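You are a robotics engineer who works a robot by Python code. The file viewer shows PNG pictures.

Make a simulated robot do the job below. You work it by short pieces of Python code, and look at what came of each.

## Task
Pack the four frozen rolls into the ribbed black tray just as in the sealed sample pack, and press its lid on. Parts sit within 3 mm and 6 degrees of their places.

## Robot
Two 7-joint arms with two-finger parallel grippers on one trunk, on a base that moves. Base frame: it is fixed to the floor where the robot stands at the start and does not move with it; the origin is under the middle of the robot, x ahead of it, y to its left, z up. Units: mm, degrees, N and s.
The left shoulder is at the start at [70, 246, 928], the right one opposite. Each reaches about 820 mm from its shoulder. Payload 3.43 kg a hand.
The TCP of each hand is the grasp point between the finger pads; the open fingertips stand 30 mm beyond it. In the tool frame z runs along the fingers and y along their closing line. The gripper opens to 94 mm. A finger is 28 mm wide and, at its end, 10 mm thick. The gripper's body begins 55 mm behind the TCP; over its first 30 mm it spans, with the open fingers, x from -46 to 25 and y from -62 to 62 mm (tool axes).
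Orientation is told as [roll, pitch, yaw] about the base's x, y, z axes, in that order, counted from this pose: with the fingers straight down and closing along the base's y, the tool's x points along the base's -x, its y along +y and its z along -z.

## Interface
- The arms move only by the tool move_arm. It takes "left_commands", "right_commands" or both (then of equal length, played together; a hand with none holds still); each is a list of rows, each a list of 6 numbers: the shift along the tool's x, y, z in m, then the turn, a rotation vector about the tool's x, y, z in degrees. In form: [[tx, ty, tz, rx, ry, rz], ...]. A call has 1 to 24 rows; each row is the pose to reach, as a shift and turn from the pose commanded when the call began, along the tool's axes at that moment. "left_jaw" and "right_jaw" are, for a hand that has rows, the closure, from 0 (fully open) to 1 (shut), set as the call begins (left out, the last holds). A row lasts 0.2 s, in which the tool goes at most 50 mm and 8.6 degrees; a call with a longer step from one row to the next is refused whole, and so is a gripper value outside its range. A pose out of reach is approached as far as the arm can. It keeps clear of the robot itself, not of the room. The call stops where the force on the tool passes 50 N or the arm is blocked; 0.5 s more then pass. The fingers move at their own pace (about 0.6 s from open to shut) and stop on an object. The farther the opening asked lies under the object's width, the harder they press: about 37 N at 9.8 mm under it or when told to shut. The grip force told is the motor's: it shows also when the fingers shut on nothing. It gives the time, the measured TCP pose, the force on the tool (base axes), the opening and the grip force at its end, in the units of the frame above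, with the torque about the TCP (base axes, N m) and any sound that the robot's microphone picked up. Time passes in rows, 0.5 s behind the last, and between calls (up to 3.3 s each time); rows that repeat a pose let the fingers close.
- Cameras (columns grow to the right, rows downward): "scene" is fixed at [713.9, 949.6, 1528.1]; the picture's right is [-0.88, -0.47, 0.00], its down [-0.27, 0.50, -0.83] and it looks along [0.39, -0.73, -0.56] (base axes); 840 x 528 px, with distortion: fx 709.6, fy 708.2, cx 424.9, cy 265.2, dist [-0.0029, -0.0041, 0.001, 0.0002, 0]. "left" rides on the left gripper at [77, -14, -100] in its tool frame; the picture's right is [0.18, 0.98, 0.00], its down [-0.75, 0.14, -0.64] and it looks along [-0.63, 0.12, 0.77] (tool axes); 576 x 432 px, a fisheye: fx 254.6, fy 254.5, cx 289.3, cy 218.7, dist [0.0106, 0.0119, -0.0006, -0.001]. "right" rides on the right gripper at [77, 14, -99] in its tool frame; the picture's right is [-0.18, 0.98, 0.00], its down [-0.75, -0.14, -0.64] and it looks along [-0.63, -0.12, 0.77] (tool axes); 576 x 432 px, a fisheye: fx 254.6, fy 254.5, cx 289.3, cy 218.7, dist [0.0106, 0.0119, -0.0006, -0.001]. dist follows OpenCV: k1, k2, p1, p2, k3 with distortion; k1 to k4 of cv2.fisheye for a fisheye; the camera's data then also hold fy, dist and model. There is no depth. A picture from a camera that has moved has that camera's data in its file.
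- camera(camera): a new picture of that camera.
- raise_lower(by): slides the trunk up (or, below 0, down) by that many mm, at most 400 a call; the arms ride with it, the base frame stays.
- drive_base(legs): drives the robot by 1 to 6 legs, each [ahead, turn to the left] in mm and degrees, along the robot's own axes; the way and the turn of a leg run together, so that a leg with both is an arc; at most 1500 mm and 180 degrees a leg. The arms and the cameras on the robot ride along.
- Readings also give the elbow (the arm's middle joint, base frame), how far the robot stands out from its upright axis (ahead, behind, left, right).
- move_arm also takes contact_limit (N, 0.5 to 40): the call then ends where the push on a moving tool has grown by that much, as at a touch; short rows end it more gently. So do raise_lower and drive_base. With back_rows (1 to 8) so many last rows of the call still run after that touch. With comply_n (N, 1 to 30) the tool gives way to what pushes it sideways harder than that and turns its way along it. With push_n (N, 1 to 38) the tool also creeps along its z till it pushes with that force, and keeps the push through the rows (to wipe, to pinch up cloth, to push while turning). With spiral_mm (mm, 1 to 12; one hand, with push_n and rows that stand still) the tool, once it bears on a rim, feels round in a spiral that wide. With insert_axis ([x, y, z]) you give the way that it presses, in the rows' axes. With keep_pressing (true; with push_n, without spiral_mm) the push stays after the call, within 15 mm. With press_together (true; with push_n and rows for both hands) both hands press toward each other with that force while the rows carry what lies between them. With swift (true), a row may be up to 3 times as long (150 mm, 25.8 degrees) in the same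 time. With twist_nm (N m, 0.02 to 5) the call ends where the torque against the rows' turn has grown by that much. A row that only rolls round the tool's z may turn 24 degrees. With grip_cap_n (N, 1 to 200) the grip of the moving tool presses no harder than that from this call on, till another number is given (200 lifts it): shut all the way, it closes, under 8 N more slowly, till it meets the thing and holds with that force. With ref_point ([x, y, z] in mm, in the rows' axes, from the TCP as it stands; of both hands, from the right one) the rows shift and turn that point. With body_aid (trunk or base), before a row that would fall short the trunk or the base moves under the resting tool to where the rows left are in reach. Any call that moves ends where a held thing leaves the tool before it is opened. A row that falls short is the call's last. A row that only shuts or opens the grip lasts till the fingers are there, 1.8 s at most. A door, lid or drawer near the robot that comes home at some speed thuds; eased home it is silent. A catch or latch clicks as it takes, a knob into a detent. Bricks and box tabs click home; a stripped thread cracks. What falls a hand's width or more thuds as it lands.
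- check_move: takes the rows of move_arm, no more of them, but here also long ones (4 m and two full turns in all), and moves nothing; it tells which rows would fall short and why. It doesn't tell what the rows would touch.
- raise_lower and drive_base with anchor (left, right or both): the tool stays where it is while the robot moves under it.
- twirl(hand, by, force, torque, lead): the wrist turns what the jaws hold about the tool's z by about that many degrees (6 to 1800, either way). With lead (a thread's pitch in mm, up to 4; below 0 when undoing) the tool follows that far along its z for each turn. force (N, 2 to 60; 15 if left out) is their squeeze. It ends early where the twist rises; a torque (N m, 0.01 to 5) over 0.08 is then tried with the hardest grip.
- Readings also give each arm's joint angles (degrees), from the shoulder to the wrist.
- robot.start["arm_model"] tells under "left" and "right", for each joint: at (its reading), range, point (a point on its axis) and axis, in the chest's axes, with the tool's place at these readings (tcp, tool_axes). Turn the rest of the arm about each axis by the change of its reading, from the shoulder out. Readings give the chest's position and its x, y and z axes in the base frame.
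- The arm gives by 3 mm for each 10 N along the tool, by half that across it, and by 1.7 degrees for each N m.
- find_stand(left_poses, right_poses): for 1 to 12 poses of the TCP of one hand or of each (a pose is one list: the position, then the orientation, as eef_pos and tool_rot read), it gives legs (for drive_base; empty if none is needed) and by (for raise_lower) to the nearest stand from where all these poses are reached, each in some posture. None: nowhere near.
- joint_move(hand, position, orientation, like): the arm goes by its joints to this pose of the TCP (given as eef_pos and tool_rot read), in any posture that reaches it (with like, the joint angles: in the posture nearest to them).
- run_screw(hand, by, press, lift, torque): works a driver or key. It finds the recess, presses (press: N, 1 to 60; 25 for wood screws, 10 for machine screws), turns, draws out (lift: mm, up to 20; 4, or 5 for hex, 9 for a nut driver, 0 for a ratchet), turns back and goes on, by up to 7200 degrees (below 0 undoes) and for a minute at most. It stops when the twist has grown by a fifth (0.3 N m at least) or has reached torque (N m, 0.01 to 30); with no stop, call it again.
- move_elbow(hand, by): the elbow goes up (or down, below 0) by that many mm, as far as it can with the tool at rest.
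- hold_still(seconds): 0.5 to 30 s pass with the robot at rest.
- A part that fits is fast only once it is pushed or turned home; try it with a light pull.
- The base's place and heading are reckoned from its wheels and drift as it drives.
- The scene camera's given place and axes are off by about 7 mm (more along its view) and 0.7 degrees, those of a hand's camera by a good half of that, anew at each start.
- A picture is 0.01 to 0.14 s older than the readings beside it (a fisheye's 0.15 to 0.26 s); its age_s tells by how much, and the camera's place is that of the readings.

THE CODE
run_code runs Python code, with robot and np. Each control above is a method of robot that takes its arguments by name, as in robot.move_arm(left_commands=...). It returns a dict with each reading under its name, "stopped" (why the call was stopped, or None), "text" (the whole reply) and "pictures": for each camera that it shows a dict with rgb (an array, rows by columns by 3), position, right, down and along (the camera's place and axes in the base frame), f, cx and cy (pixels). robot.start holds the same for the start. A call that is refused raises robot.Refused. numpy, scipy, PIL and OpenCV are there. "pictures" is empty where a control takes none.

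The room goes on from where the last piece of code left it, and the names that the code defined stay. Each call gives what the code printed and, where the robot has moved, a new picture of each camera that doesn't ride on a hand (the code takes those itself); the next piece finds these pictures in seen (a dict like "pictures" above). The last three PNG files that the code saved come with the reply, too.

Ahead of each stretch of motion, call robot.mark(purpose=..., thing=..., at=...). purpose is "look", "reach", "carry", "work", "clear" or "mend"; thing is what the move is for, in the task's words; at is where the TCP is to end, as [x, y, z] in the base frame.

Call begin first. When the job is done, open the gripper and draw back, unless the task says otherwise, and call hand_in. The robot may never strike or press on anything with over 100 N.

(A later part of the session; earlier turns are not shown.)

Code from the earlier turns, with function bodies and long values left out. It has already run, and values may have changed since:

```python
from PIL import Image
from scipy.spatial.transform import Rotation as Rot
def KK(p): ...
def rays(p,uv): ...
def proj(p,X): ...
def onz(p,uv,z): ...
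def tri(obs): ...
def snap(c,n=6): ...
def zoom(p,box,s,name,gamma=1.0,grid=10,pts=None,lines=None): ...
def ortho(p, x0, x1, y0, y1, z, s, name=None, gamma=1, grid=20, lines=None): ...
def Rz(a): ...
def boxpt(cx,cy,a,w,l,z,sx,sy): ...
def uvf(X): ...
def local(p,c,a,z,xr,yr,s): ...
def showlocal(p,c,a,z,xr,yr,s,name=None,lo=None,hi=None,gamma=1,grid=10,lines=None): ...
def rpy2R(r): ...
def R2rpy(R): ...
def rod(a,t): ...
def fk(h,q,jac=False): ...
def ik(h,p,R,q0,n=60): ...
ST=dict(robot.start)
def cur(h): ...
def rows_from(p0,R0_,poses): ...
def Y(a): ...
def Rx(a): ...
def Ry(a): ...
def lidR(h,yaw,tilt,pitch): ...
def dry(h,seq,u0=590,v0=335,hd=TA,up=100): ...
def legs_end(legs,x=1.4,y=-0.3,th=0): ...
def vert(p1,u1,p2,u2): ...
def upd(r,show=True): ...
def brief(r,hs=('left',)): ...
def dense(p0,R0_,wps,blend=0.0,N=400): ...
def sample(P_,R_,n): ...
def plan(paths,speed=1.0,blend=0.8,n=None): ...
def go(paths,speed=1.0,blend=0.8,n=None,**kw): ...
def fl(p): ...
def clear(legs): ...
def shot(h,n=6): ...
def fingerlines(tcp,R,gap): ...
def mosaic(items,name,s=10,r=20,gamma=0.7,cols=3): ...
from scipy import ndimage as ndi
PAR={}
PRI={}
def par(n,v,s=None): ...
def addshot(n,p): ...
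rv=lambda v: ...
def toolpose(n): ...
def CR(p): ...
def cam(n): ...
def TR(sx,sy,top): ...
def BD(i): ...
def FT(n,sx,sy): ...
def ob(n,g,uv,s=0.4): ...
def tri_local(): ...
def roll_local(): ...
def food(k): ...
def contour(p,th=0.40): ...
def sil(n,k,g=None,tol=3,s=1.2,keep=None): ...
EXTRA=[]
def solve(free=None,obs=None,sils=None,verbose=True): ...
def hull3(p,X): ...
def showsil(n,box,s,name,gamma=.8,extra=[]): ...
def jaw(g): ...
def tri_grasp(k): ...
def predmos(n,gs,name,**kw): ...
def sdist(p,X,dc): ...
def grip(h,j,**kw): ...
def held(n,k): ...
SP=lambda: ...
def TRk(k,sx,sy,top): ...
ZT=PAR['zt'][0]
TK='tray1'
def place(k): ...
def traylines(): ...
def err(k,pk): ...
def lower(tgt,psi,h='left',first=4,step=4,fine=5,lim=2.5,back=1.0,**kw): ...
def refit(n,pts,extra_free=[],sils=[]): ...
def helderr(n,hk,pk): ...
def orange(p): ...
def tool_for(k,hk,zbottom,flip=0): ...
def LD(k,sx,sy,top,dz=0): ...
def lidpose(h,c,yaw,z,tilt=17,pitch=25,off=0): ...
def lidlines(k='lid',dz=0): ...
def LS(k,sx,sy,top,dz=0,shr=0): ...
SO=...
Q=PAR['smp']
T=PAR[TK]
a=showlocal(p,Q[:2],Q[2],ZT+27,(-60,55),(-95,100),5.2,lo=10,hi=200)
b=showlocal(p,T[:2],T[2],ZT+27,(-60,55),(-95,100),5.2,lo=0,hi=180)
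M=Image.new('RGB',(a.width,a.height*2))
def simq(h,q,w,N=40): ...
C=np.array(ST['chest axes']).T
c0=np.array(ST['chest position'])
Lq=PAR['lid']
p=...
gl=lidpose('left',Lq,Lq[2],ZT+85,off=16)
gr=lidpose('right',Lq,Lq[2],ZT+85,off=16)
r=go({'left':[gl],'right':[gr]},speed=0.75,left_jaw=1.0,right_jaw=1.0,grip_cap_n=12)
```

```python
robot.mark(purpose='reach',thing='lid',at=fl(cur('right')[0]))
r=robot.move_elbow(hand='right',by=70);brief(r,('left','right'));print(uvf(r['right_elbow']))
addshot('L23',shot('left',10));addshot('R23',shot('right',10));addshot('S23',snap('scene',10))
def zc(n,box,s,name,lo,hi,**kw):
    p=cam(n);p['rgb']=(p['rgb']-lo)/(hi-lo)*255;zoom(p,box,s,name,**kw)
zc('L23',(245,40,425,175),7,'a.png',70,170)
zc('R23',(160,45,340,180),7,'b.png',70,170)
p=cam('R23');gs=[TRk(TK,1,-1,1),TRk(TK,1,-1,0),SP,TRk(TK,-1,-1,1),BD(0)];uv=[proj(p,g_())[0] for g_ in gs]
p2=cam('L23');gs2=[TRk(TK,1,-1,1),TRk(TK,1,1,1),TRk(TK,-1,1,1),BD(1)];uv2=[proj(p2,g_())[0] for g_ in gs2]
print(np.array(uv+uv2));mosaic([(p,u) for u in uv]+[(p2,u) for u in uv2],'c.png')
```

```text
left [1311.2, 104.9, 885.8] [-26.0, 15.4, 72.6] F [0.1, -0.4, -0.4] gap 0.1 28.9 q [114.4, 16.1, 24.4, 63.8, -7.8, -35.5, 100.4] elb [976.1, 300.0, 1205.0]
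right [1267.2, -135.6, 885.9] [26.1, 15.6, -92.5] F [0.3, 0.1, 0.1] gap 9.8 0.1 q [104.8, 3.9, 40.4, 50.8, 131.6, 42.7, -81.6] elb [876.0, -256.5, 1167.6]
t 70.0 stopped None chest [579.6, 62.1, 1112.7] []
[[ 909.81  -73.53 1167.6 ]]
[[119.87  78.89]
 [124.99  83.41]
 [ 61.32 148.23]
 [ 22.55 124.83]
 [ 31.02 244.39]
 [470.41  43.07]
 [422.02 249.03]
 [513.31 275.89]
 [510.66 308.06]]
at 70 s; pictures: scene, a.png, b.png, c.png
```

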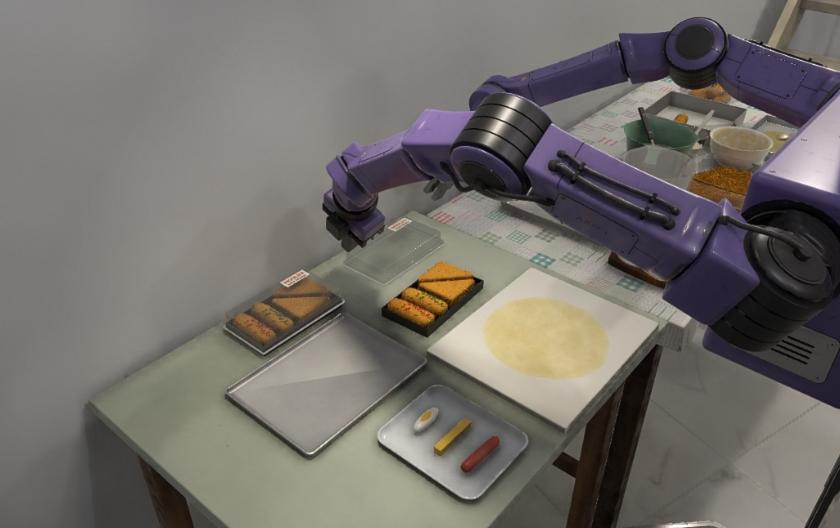

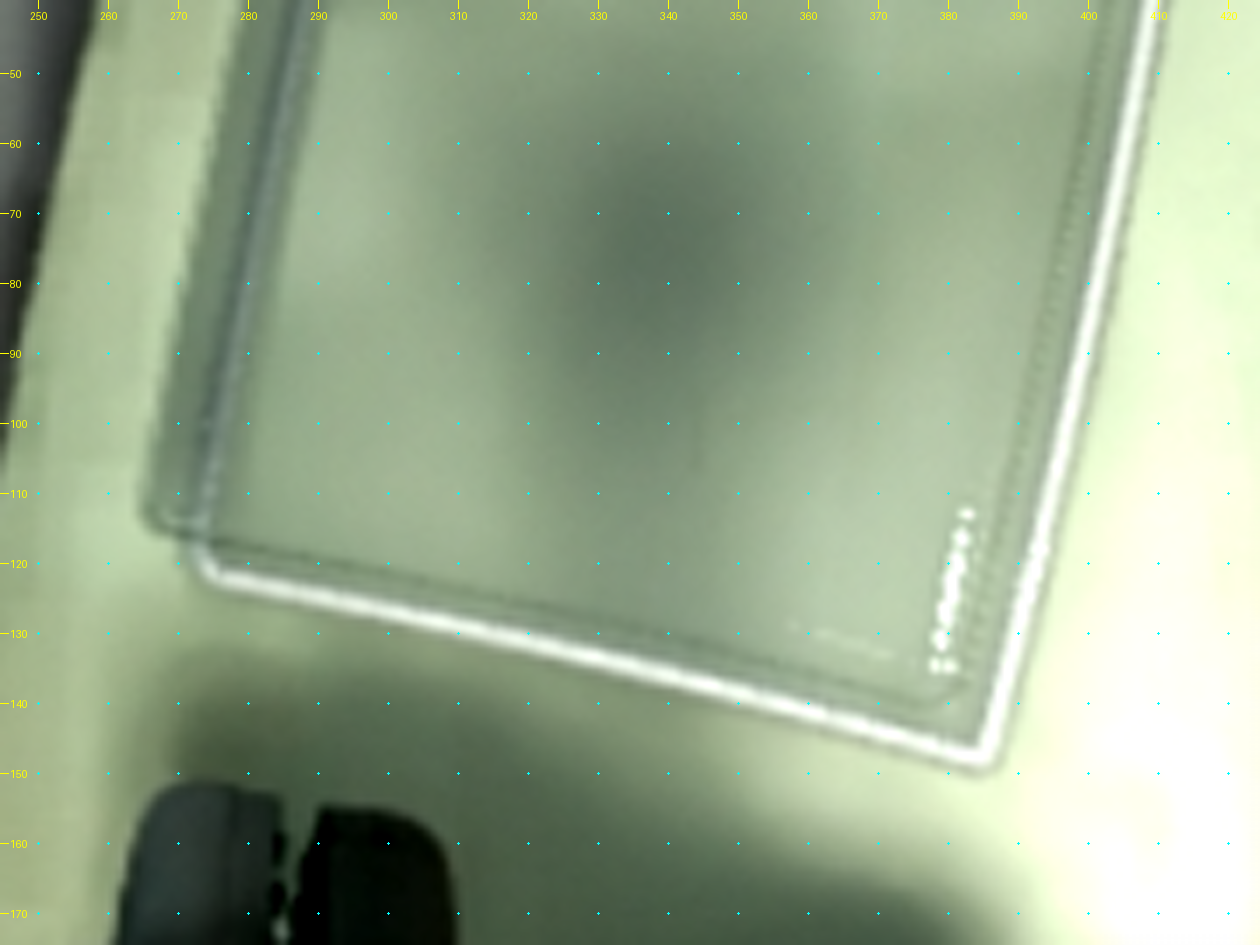

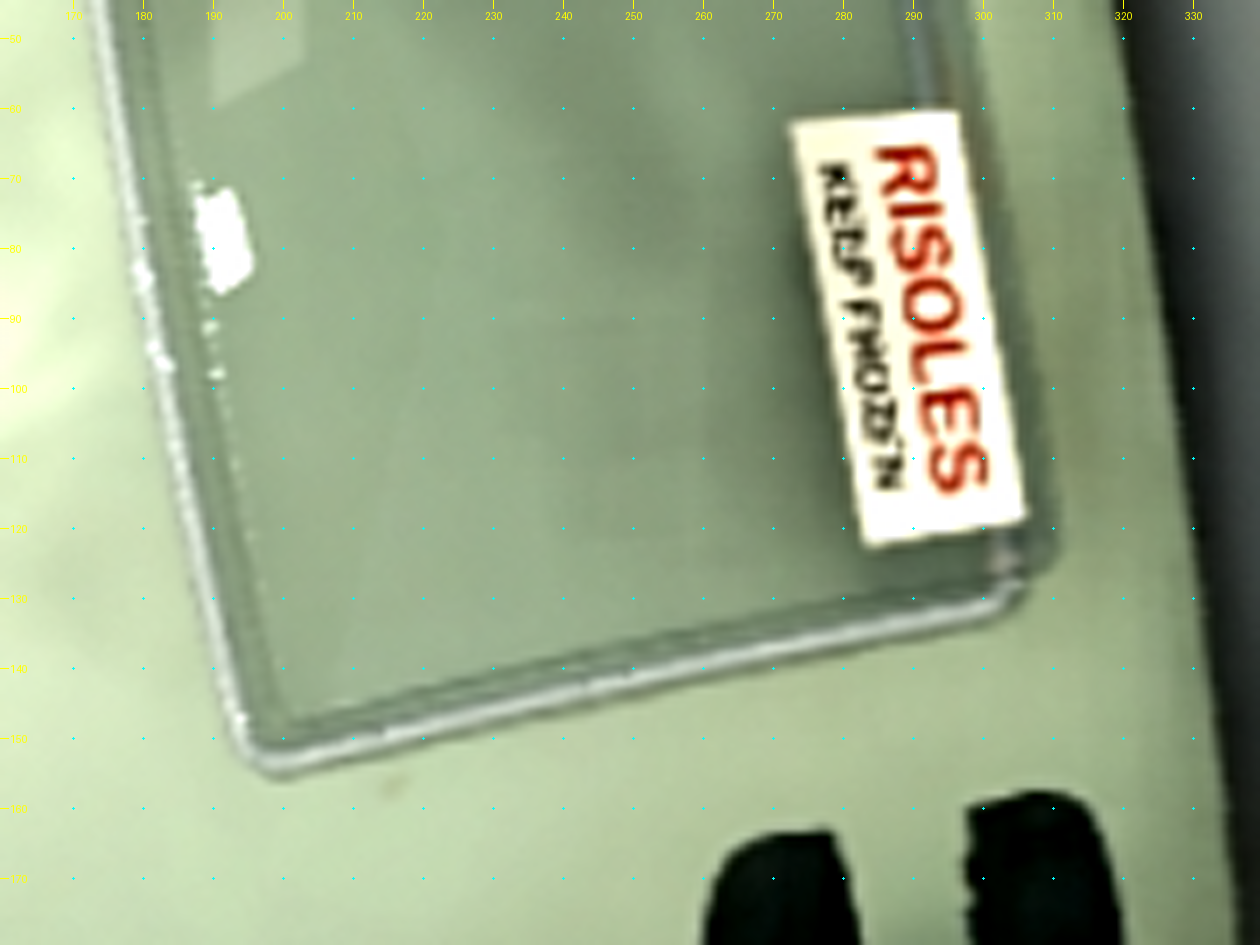

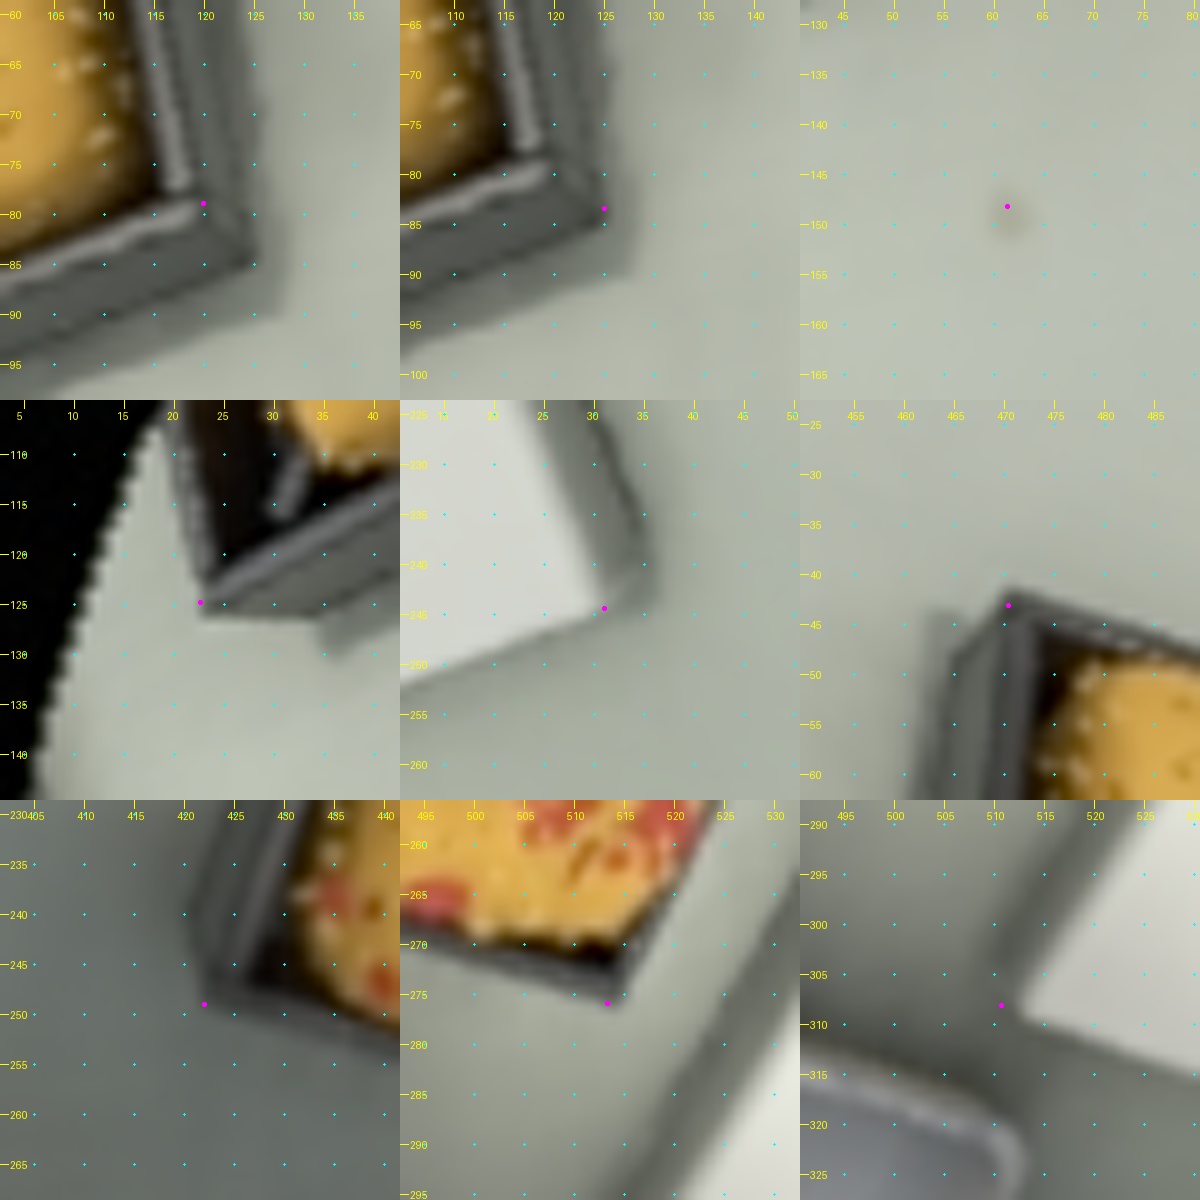

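```python
for g_,uv,s in zip(gs,[(120,79.3),(125.3,85),(61.4,149.2),(22.4,126),(30.6,245)],[.8,.5,.5,.4,.5]): ob('R23',g_,uv,s)
for g_,uv,s in zip(gs2,[(470,41.2),(422,248.7),(514.5,276.4),(512,309.2)],[.4,.6,.4,.5]): ob('L23',g_,uv,s)
for n in ('L23','R23'): PRI['n'+n]=(np.zeros(6),np.array([1.]*3+[.25]*3))
par('bead',[100.5,176],[2,2]);par('lab',[22,43,-81,-30,30],[3,3,3,3,2])
def lidT(k):
    q=PAR[k]
    if len(q)==3: return np.array([q[0],q[1],PAR['zt'][0]]),Rz(q[2])
    R=Rz(q[2]) if len(q)==4 else Rz(q[2])@Rx(q[4])@Ry(q[5])
    return np.array([q[0],q[1],PAR['zt'][0]+q[3]]),R
CS=[(1,1),(1,-1),(-1,-1),(-1,1)]
def bead(k):
    def g():
        t,R=lidT(k);w,l=PAR['bead']/2;return np.array([[a*w,b*l,1.5] for a,b in CS])@R.T+t
    return g
def LB(k,i,j):
    def g():
        t,R=lidT(k);q=PAR['lab'];return t+R@[q[i],q[2+j],q[4]]
    return g
LN={}
def findlines(n,key,g,rad=3,sides=range(4),minc=3,mode='ridge',keep=None,N=40):
    p=cam(n);V=g();im=ndi.gaussian_filter(p['rgb'][...,2].astype(float),0.7);H,W=im.shape;out=[]
    for i in sides:
        a,b=V[i],V[(i+1)%4];L=np.linalg.norm(b-a);X=a+np.linspace(6/L,1-6/L,int(N*L/170))[:,None]*(b-a)
        uv=proj(p,X);t=proj(p,X+(b-a)/L)-uv;t/=np.linalg.norm(t,axis=1,keepdims=True);nn=np.c_[-t[:,1],t[:,0]]
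        nn*=np.sign(((uv-proj(p,X+(V.mean(0)-X)*.02))*nn).sum(1))[:,None]
        for u,tt,n_ in zip(uv,t,nn):
            if not(8<u[0]<W-8 and 8<u[1]<H-8) or (keep and not keep(u)): continue
            s=np.arange(-rad-3,rad+3.01,.25)
            pr=np.mean([ndi.map_coordinates(im,(u+k*tt+s[:,None]*n_).T[::-1],order=1) for k in (-1.5,0,1.5)],0);pr=ndi.gaussian_filter1d(pr,2)
            sc=(pr[12:-12]-np.maximum(pr[2:-22],pr[22:-2])) if mode=='ridge' else pr[15:-9]-pr[9:-15]
            j=np.argmax(sc)
            if sc[j]>minc and 0<j<len(sc)-1: out.append((i,*(u+s[j+12]*n_)))
    out=np.array(out).reshape(-1,3)
    if len(out): LN[n,key]=(g,out[:,0].astype(int),rays(p,out[:,1:])@CR(p),out[:,1:])
def lnres(n,key):
    g,si,dc,uv=LN[n,key];p=cam(n);V=(g()-p['position'])@CR(p);N=np.cross(V,np.roll(V,-1,0));N/=np.linalg.norm(N,axis=1,keepdims=True)
    return (dc*N[si]).sum(1)*p['f']
def uselines(keys,s=0.9):
    EXTRA[:]=[(lambda k=k:lnres(*k)/s) for k in keys if k in LN]
for (i,j),uv in (((0,0),(283.2,122.7)),((1,0),(306,118.5)),((1,1),(296.2,60.3)),((0,1),(272.3,61.9))): ob('R23',LB('lid',i,j),uv,.4)
for (i,j),uv in (((0,0),(411.8,220.6)),((1,0),(403.8,216.8)),((1,1),(387,227.4)),((0,1),(395,231.4))): ob('S0',LB('lid',i,j),uv,.5)
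for it in range(2):
    findlines('L23','lid',bead('lid'),sides=(2,3));findlines('R23','lid',bead('lid'),sides=(1,2))
    findlines('L23','lidf',bead('lid'),sides=(0,),minc=1.5);findlines('R23','lidf',bead('lid'),sides=(0,),minc=1.5,keep=lambda u:u[1]<55)
    findlines('S0','lid',bead('lid'),rad=1.5,minc=1.5);findlines('L21','lid',bead('lid'),minc=2,rad=2)
    KS=[('L23','lid'),('R23','lid'),('L23','lidf'),('R23','lidf'),('S0','lid')];uselines(KS)
    solve(['lid','bead','lab','camright','nL23','nR23','nR2','tray1'],None,[],verbose=it==1)
print({k:(len(lnres(*k)),lnres(*k).std().round(2)) for k in KS if k in LN},PAR['nL23'],PAR['nR23'])
def showln(n,box,s,name,lo=0,hi=200,gamma=1,extra=[]):
    ks=[k for k in LN if k[0]==n]
    zc(n,box,s,name,lo,hi,gamma=gamma,grid=20,pts=np.concatenate([LN[k][3] for k in ks]) if ks else None,lines=[LN[k][0]()[[0,1,2,3,0]] for k in ks]+extra)
showln('L23',(245,0,425,175),5,'a.png',70,170);showln('R23',(160,0,340,180),5,'b.png',70,170)
for n,uv in (('L23',[(300,121.3),(350,133),(265.5,105),(277,45)]),('R23',[(220,143.3),(260,135),(310,110),(299,50)])):
    t,R=lidT('lid');print((onz(cam(n),uv,ZT+29)-t)@R)
```

```text
lid [1300.71  -17.4   -10.39] +- [0.33 0.34 0.14]
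bead [102.3  175.95] +- [0.44 0.58]
lab [ 21.04  41.46 -77.03 -26.88  30.28] +- [0.41 0.47 0.42 0.41 0.67]
camright [ 0.6  -0.57 -2.66  0.03  0.45 -0.09] +- [0.63 0.58 0.51 0.19 0.23 0.15]
tray1 [1167.62   76.66   -7.71] +- [0.16 0.15 0.09]
pt rms 0.6238453215579345 bad []
{}
{('L23', 'lid'): (54, np.float64(0.1)), ('R23', 'lid'): (53, np.float64(0.09)), ('L23', 'lidf'): (3, np.float64(0.11)), ('R23', 'lidf'): (5, np.float64(0.09)), ('S0', 'lid'): (7, np.float64(0.12))} [-0.81  0.65 -1.09 -0.1  -0.36 -0.11] [ 0.58  0.62  0.4   0.07 -0.11  0.06]
[[ 14.87  82.86  29.  ]
 [-24.11  83.12  29.  ]
 [ 46.26  74.87  29.  ]
 [ 46.52  24.09  29.  ]]
[[-30.74 -83.04  29.  ]
 [  0.87 -83.46  29.  ]
 [ 46.75 -70.14  29.  ]
 [ 46.32 -17.54  29.  ]]
at 70 s; pictures: a.png, b.png
```

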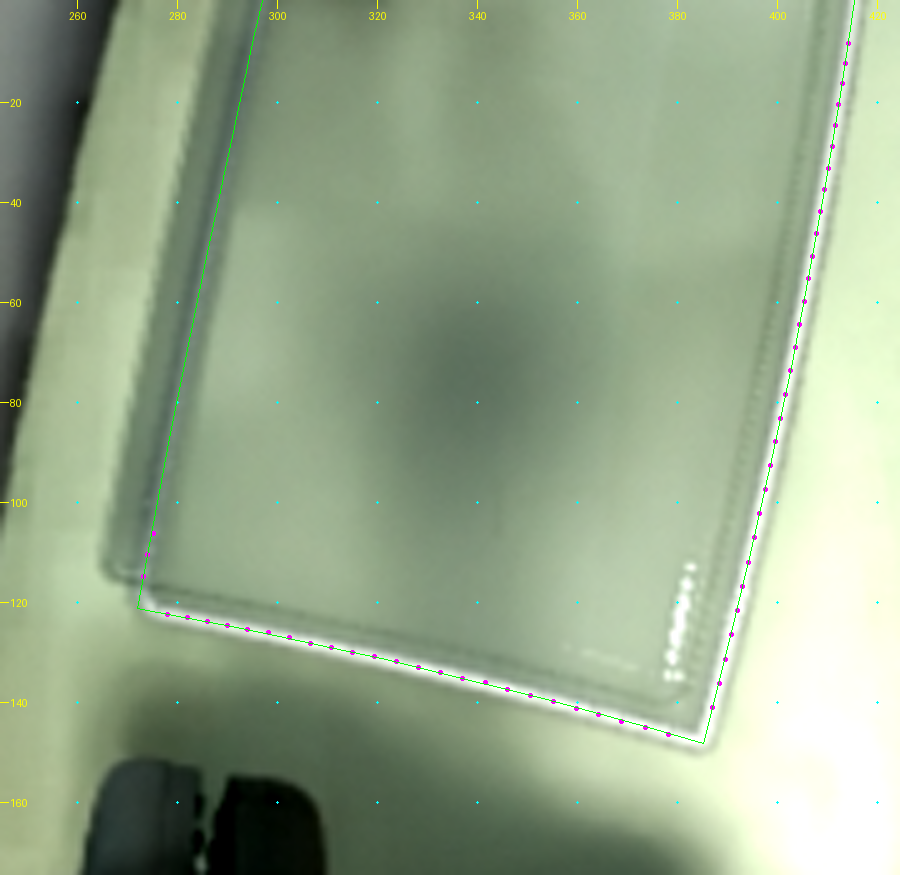

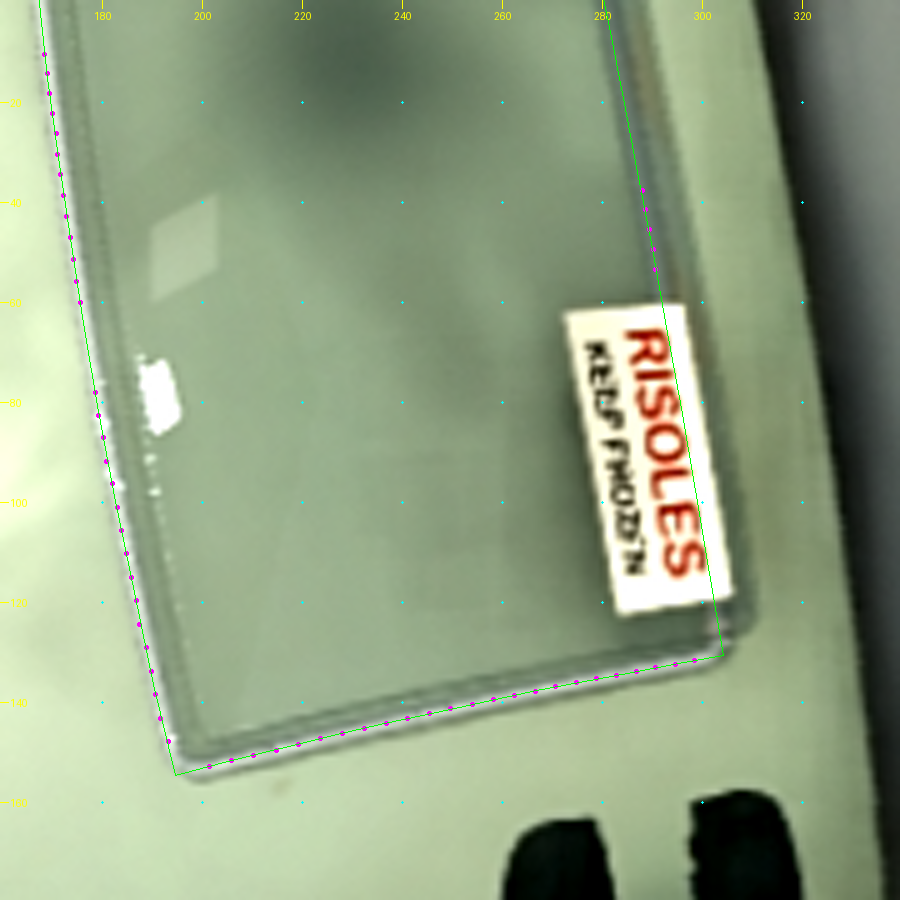

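```python
EXTRA[:]=[];PAR['lsh'][:]=[92.5,166.4,30,104,178];Lq=PAR['lid']
W={}
for h,n in (('left','nL23'),('right','nR23')):
    W[h]=[(p-PAR[n][:3],R) for p,R in (lidpose(h,Lq,Lq[2],ZT+36,off=9),lidpose(h,Lq,Lq[2],ZT+19.5,off=3.5))]
robot.mark(purpose='reach',thing='lid',at=fl(W['right'][-1][0]))
r=go(W,n=8,blend=.2,contact_limit=5)
print(uvf(r['right_elbow']))
addshot('L24',shot('left',8));addshot('R24',shot('right',8))
def tippos(n,k='lid'):
    t,R=toolpose(n);t0,R0_=lidT(k);return (t+R@[13.7,0,30]-t0)@R0_
for n in ('L24','R24'): PRI['n'+n]=(np.zeros(6),np.array([1.]*3+[.25]*3))
for it in range(2):
    findlines('L24','lid',bead('lid'),sides=(0,2,3),minc=2,rad=4,keep=lambda u:u[1]<140 or abs(u[0]-287)>45);findlines('R24','lid',bead('lid'),sides=(1,2),rad=4,keep=lambda u:u[1]<140 or abs(u[0]-287)>45)
    uselines([('L24','lid'),('R24','lid')]);solve(['nL24','nR24'],[],[],verbose=False)
print(tippos('L24'),tippos('R24'),PAR['nL24'],PAR['nR24'])
showln('L24',(150,0,450,240),4,'a.png',20,170);showln('R24',(130,0,430,240),4,'b.png',20,170)
```

```text
left [1311.2, 90.8, 820.2] [-26.1, 15.4, 72.0] F [0.1, -0.9, 0.0] gap 0.1 29.2 q [104.8, 13.3, 25.5, 57.5, -7.4, -31.4, 96.7] elb [984.9, 280.9, 1161.1]
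right [1269.7, -125.4, 820.8] [25.9, 15.6, -93.1] F [0.3, -0.1, -0.5] gap 0.0 23.8 q [94.7, 0.3, 41.4, 42.2, 130.1, 39.8, -81.5] elb [884.7, -236.2, 1117.1]
t 73.4 stopped None chest [579.5, 62.2, 1112.7] ["left joints allow a turn about the tool's z of: [300.0, -100.0]", "right joints allow a turn about the tool's z of: [260.0, -90.0]"]
[[ 914.22  -51.89 1117.1 ]]
[ 0.78 86.72 20.73] [  0.44 -87.89  20.8 ] [-0.31  0.44  0.34 -0.08  0.02 -0.05] [ 1.39  1.74 -0.2   0.05 -0.04  0.02]
at 73 s; pictures: scene, a.png, b.png
```

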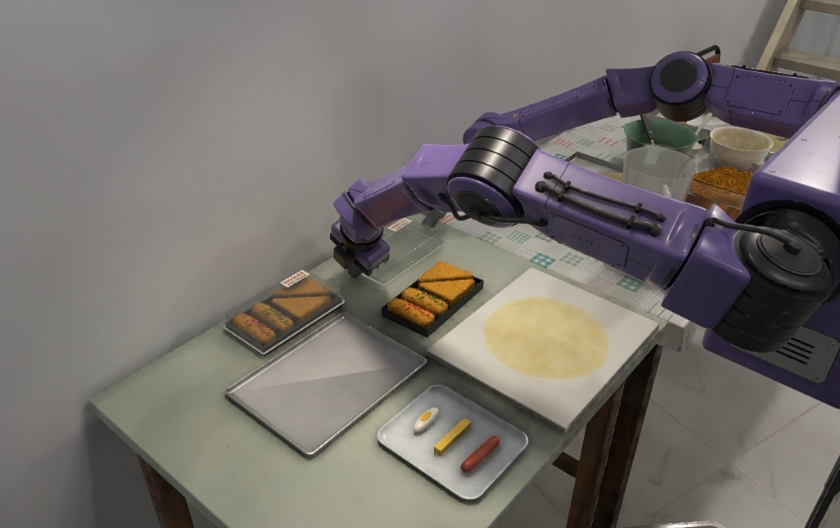

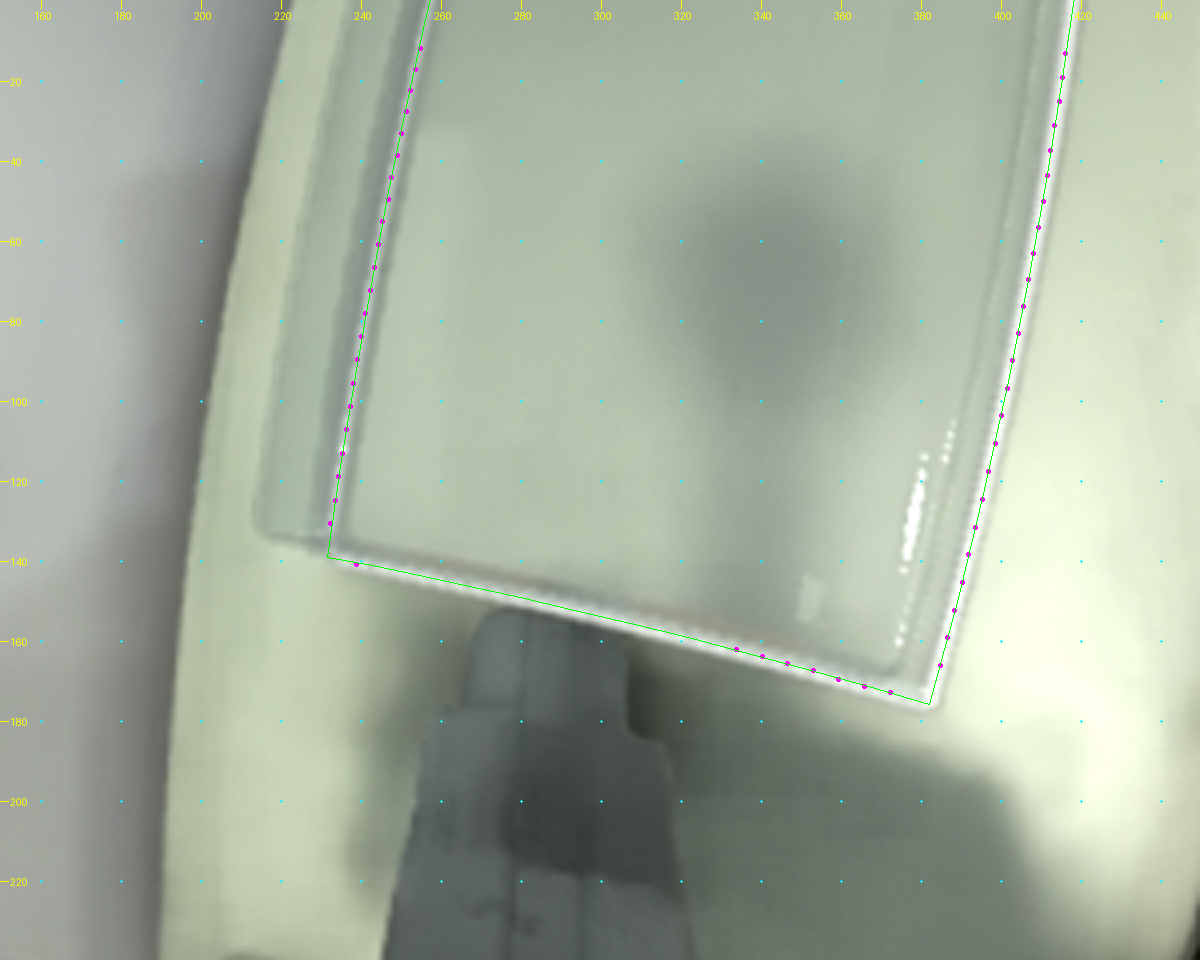

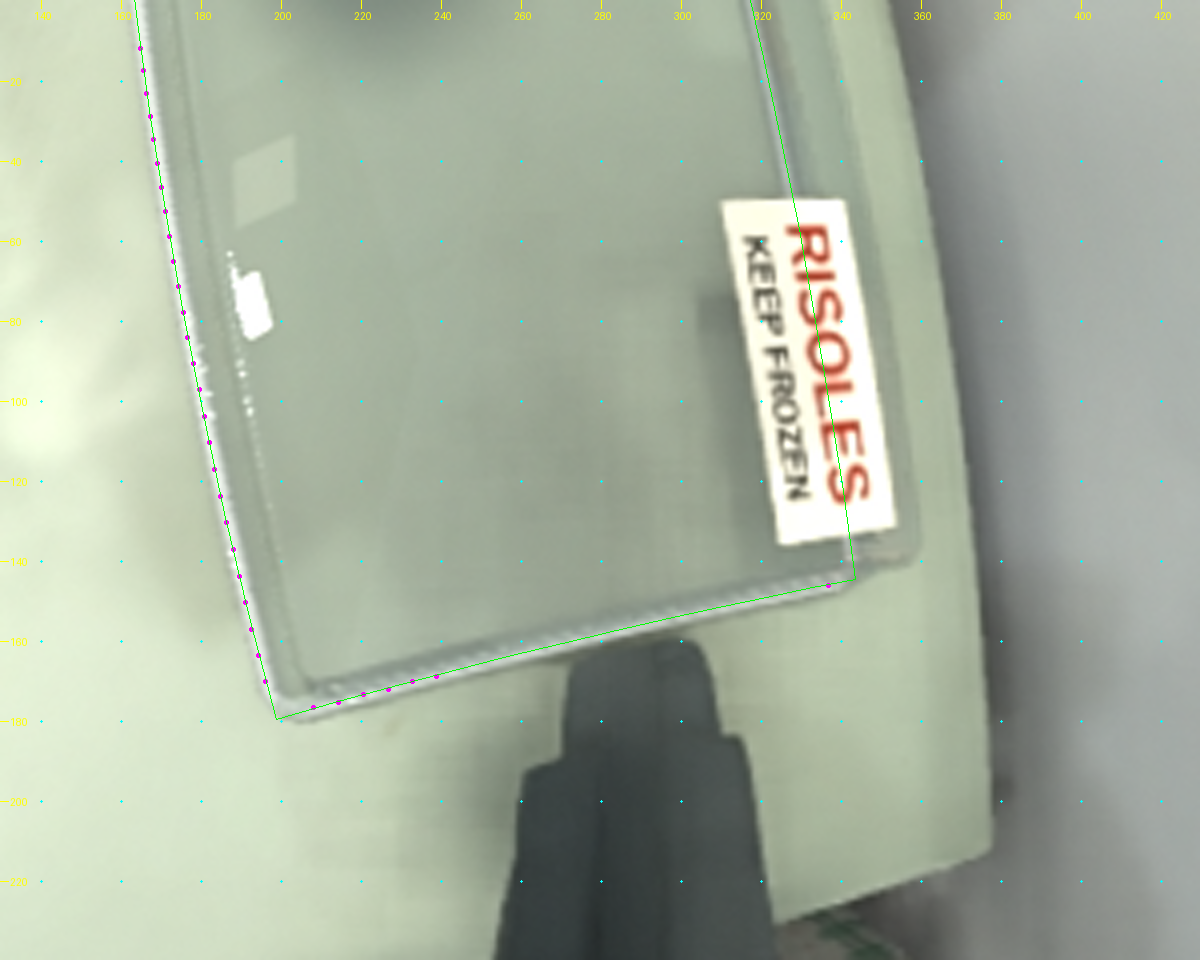

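```python
def refpt(c):
    p,R=cur('right');return [float(x) for x in R.T@(np.array(c)-p)]
def mid():
    return np.mean([cur(h)[0]+cur(h)[1]@[13.7,0,30] for h in ('left','right')],0)
def both(steps,push,**kw):
    # steps: (shift in base mm, rotvec in base deg) of the lid's middle
    c={h+'_commands':[list(map(float,np.r_[cur(h)[1].T@np.array(d,float)/1000,cur(h)[1].T@np.array(w,float)])) for d,w in steps] for h in ('left','right')}
    r=robot.move_arm(**c,press_together=True,push_n=push,ref_point=refpt(mid()),**kw);brief(r,('left','right'));print('mid',mid(),r['left_wrist_torque'],r['right_wrist_torque']);return r
Z3=[0,0,0]
robot.mark(purpose='reach',thing='lid',at=fl(cur('right')[0]+Rz(Lq[2])@[0,4,0]))
print(mid())
r=both([(Z3,Z3)]*4,7)
addshot('L25',shot('left',4));addshot('R25',shot('right',4))
print(tippos('L25'),tippos('R25'))
showln('L25',(150,0,450,240),4,'a.png',20,170,extra=[bead('lid')()[[0,1,2,3,0]]]);showln('R25',(130,0,430,240),4,'b.png',20,170,extra=[bead('lid')()[[0,1,2,3,0]]])
```

```text
[1300.68  -19.17  798.18]
left [1310.5, 88.3, 821.1] [-26.0, 15.1, 72.2] F [2.1, 7.1, 0.6] gap 0.1 29.0 q [105.0, 12.5, 24.9, 57.5, -7.4, -31.1, 97.5] elb [984.3, 276.3, 1159.1]
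right [1272.1, -121.9, 820.2] [26.1, 15.0, -93.4] F [-1.5, -7.0, 0.9] gap 0.0 23.2 q [94.6, -0.6, 40.9, 41.5, 129.5, 40.0, -80.4] elb [885.3, -233.1, 1114.1]
t 75.0 stopped None chest [579.3, 62.3, 1112.7] ["left joints allow a turn about the tool's z of: [300.0, -100.0]", "right joints allow a turn about the tool's z of: [260.0, -90.0]"]
mid [1301.65  -18.76  798.18] [0.12, -0.04, 0.09] [-0.17, 0.05, -0.06]
[ 0.99 83.95 21.12] [  1.35 -86.29  20.21]
at 75 s; pictures: scene, a.png, b.png
```

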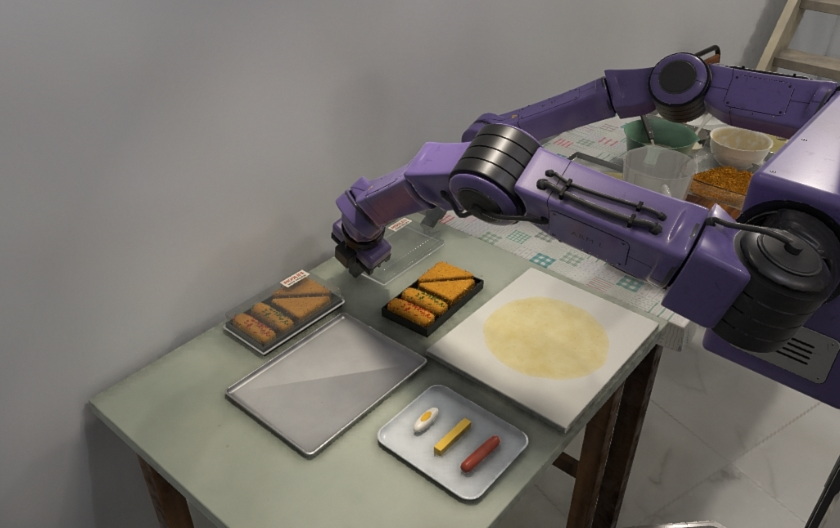

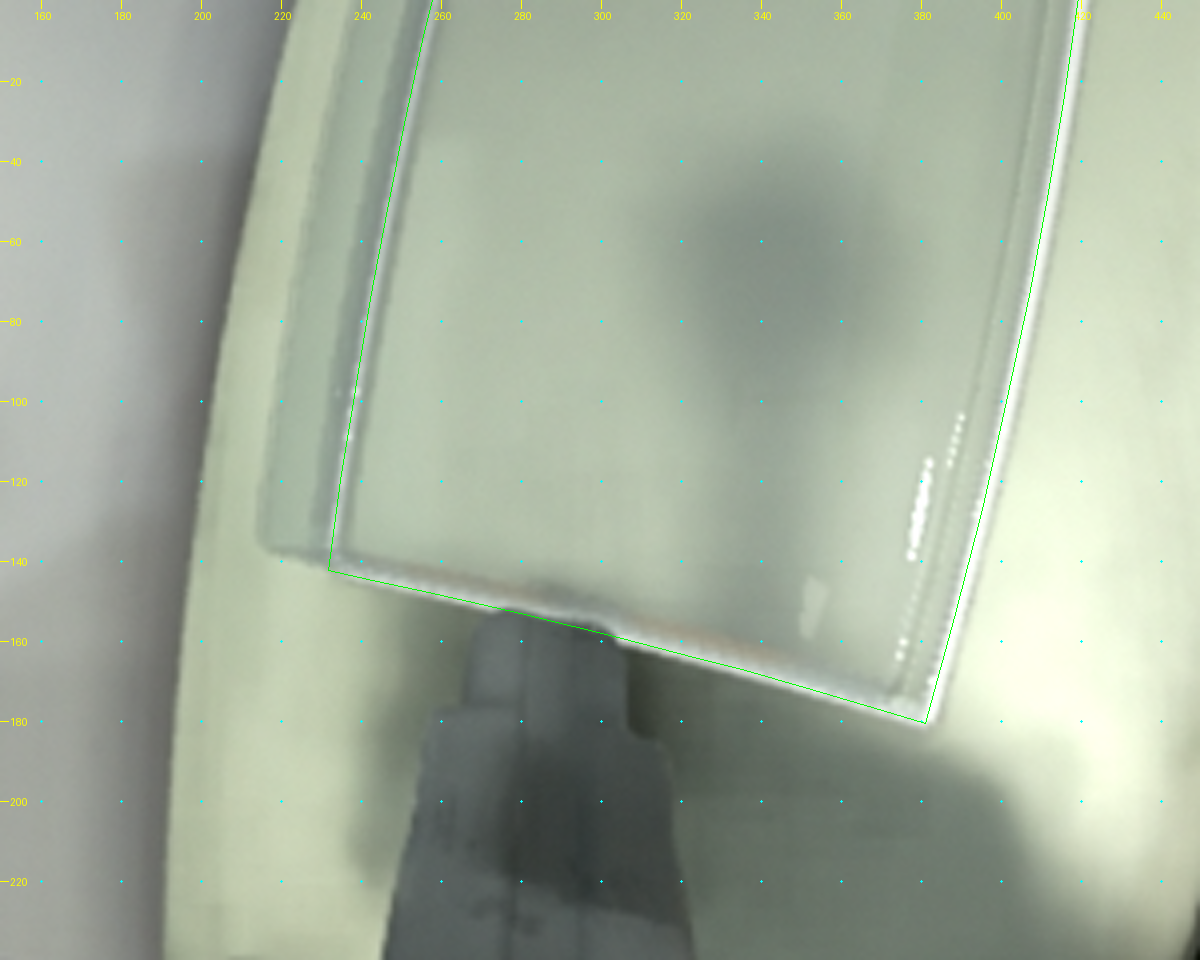

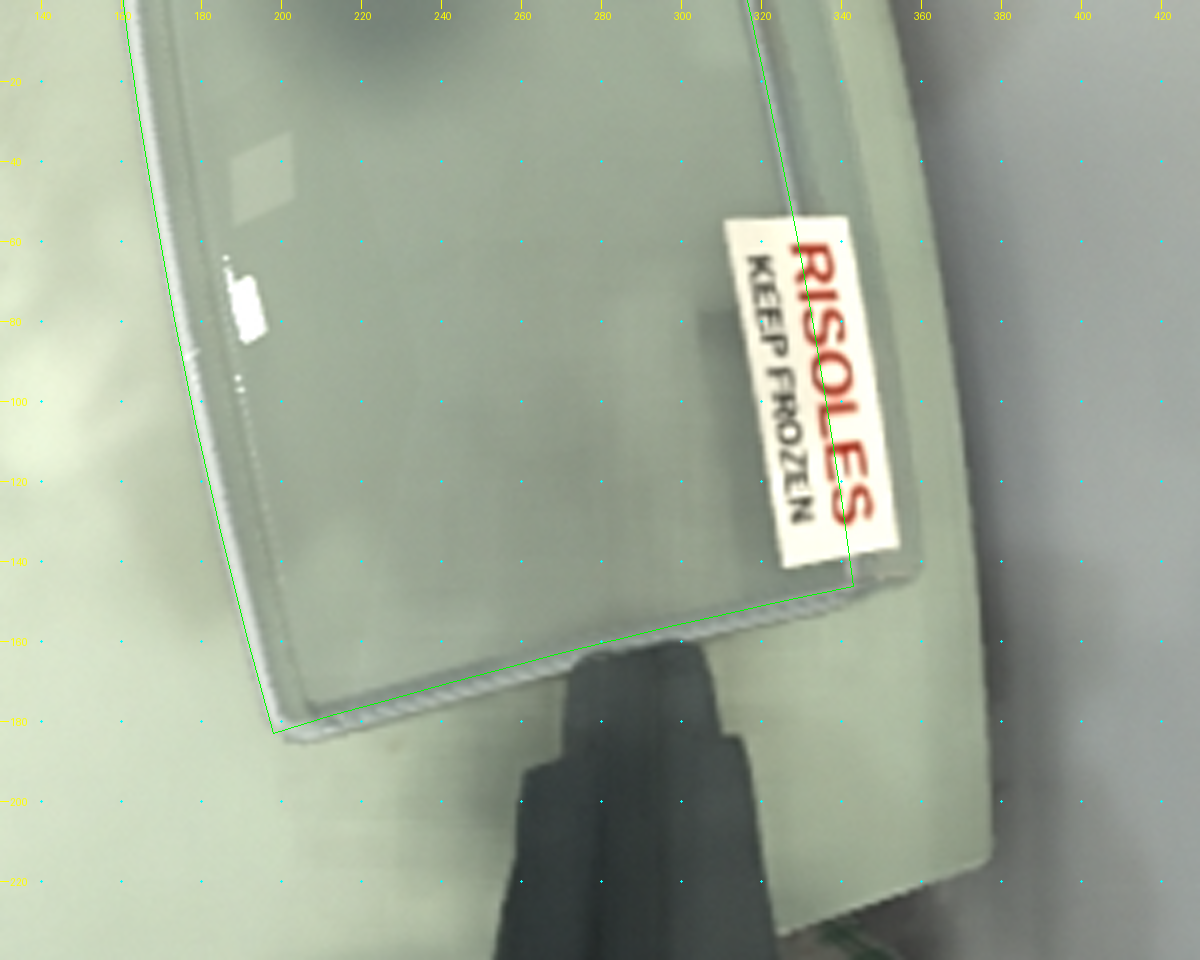

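```python
T=PAR[TK];d=np.array([T[0]-Lq[0],T[1]-Lq[1],37.]);da=T[2]-Lq[2];I=np.eye(3)
P_,R_,_=dense(np.zeros(3),I,[([-4,1,50],I),([d[0],d[1],52],Rz(da)),(d,Rz(da))],blend=0.6)
st=[(p,Rot.from_matrix(R).as_rotvec(degrees=True)) for p,R in sample(P_,R_,16)]
print(np.array([s[0] for s in st]))
robot.mark(purpose='carry',thing='lid',at=fl(cur('right')[0]+d))
r=both(st,7)
print(uvf(r['right_elbow']))
def trio(i,n=8):
    addshot(f'L{i}',shot('left',n));addshot(f'R{i}',shot('right',n));addshot(f'S{i}',snap('scene',n))
    for c in 'LR': PRI[f'n{c}{i}']=(np.zeros(6),np.array([1.2]*3+[.25]*3))
trio(26)
par('l26',[T[0],T[1],T[2],37,0,0],[5,5,3,3,2,4])
showln('L26',(150,0,450,240),4,'a.png',0,200,gamma=.8,extra=[bead('l26')()[[0,1,2,3,0]]]+traylines()[:1]);showln('R26',(130,0,430,240),4,'b.png',0,200,gamma=.8,extra=[bead('l26')()[[0,1,2,3,0]]]+traylines()[:1])
```

```text
[[  -0.63    0.16    7.84]
 [  -1.84    0.46   22.97]
 [  -3.5     1.09   38.11]
 [  -8.82    4.57   47.71]
 [ -19.87   12.44   50.21]
 [ -32.16   21.3    50.44]
 [ -44.93   30.51   50.63]
 [ -57.24   39.38   50.82]
 [ -70.01   48.59   51.02]
 [ -82.33   57.46   51.21]
 [ -95.09   66.67   51.41]
 [-107.41   75.54   51.6 ]
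 [-120.05   84.66   51.65]
 [-129.53   91.49   48.29]
 [-132.48   93.62   41.3 ]
 [-133.09   94.06   37.  ]]
left [1172.3, 180.2, 856.4] [-26.1, 15.2, 74.9] F [1.1, 5.8, 0.1] gap 0.1 28.8 q [135.8, 24.4, 8.0, 108.0, -13.9, -6.8, 91.4] elb [925.8, 357.6, 1283.4]
right [1143.8, -25.9, 857.2] [25.9, 14.7, -90.5] F [0.5, -6.9, -0.8] gap 0.0 23.6 q [123.6, -5.7, 31.1, 88.7, 122.1, 17.1, -35.7] elb [854.2, -202.1, 1250.8]
t 78.6 stopped None chest [579.7, 62.4, 1112.7] ["left joints allow a turn about the tool's z of: [320.0, -150.0]", "right joints allow a turn about the tool's z of: [240.0, -140.0]"]
mid [1168.42   75.63  834.28] [0.2, -0.02, 0.01] [-0.22, 0.01, -0.02]
[[ 877.44  -24.68 1250.8 ]]
at 79 s; pictures: scene, a.png, b.png
```

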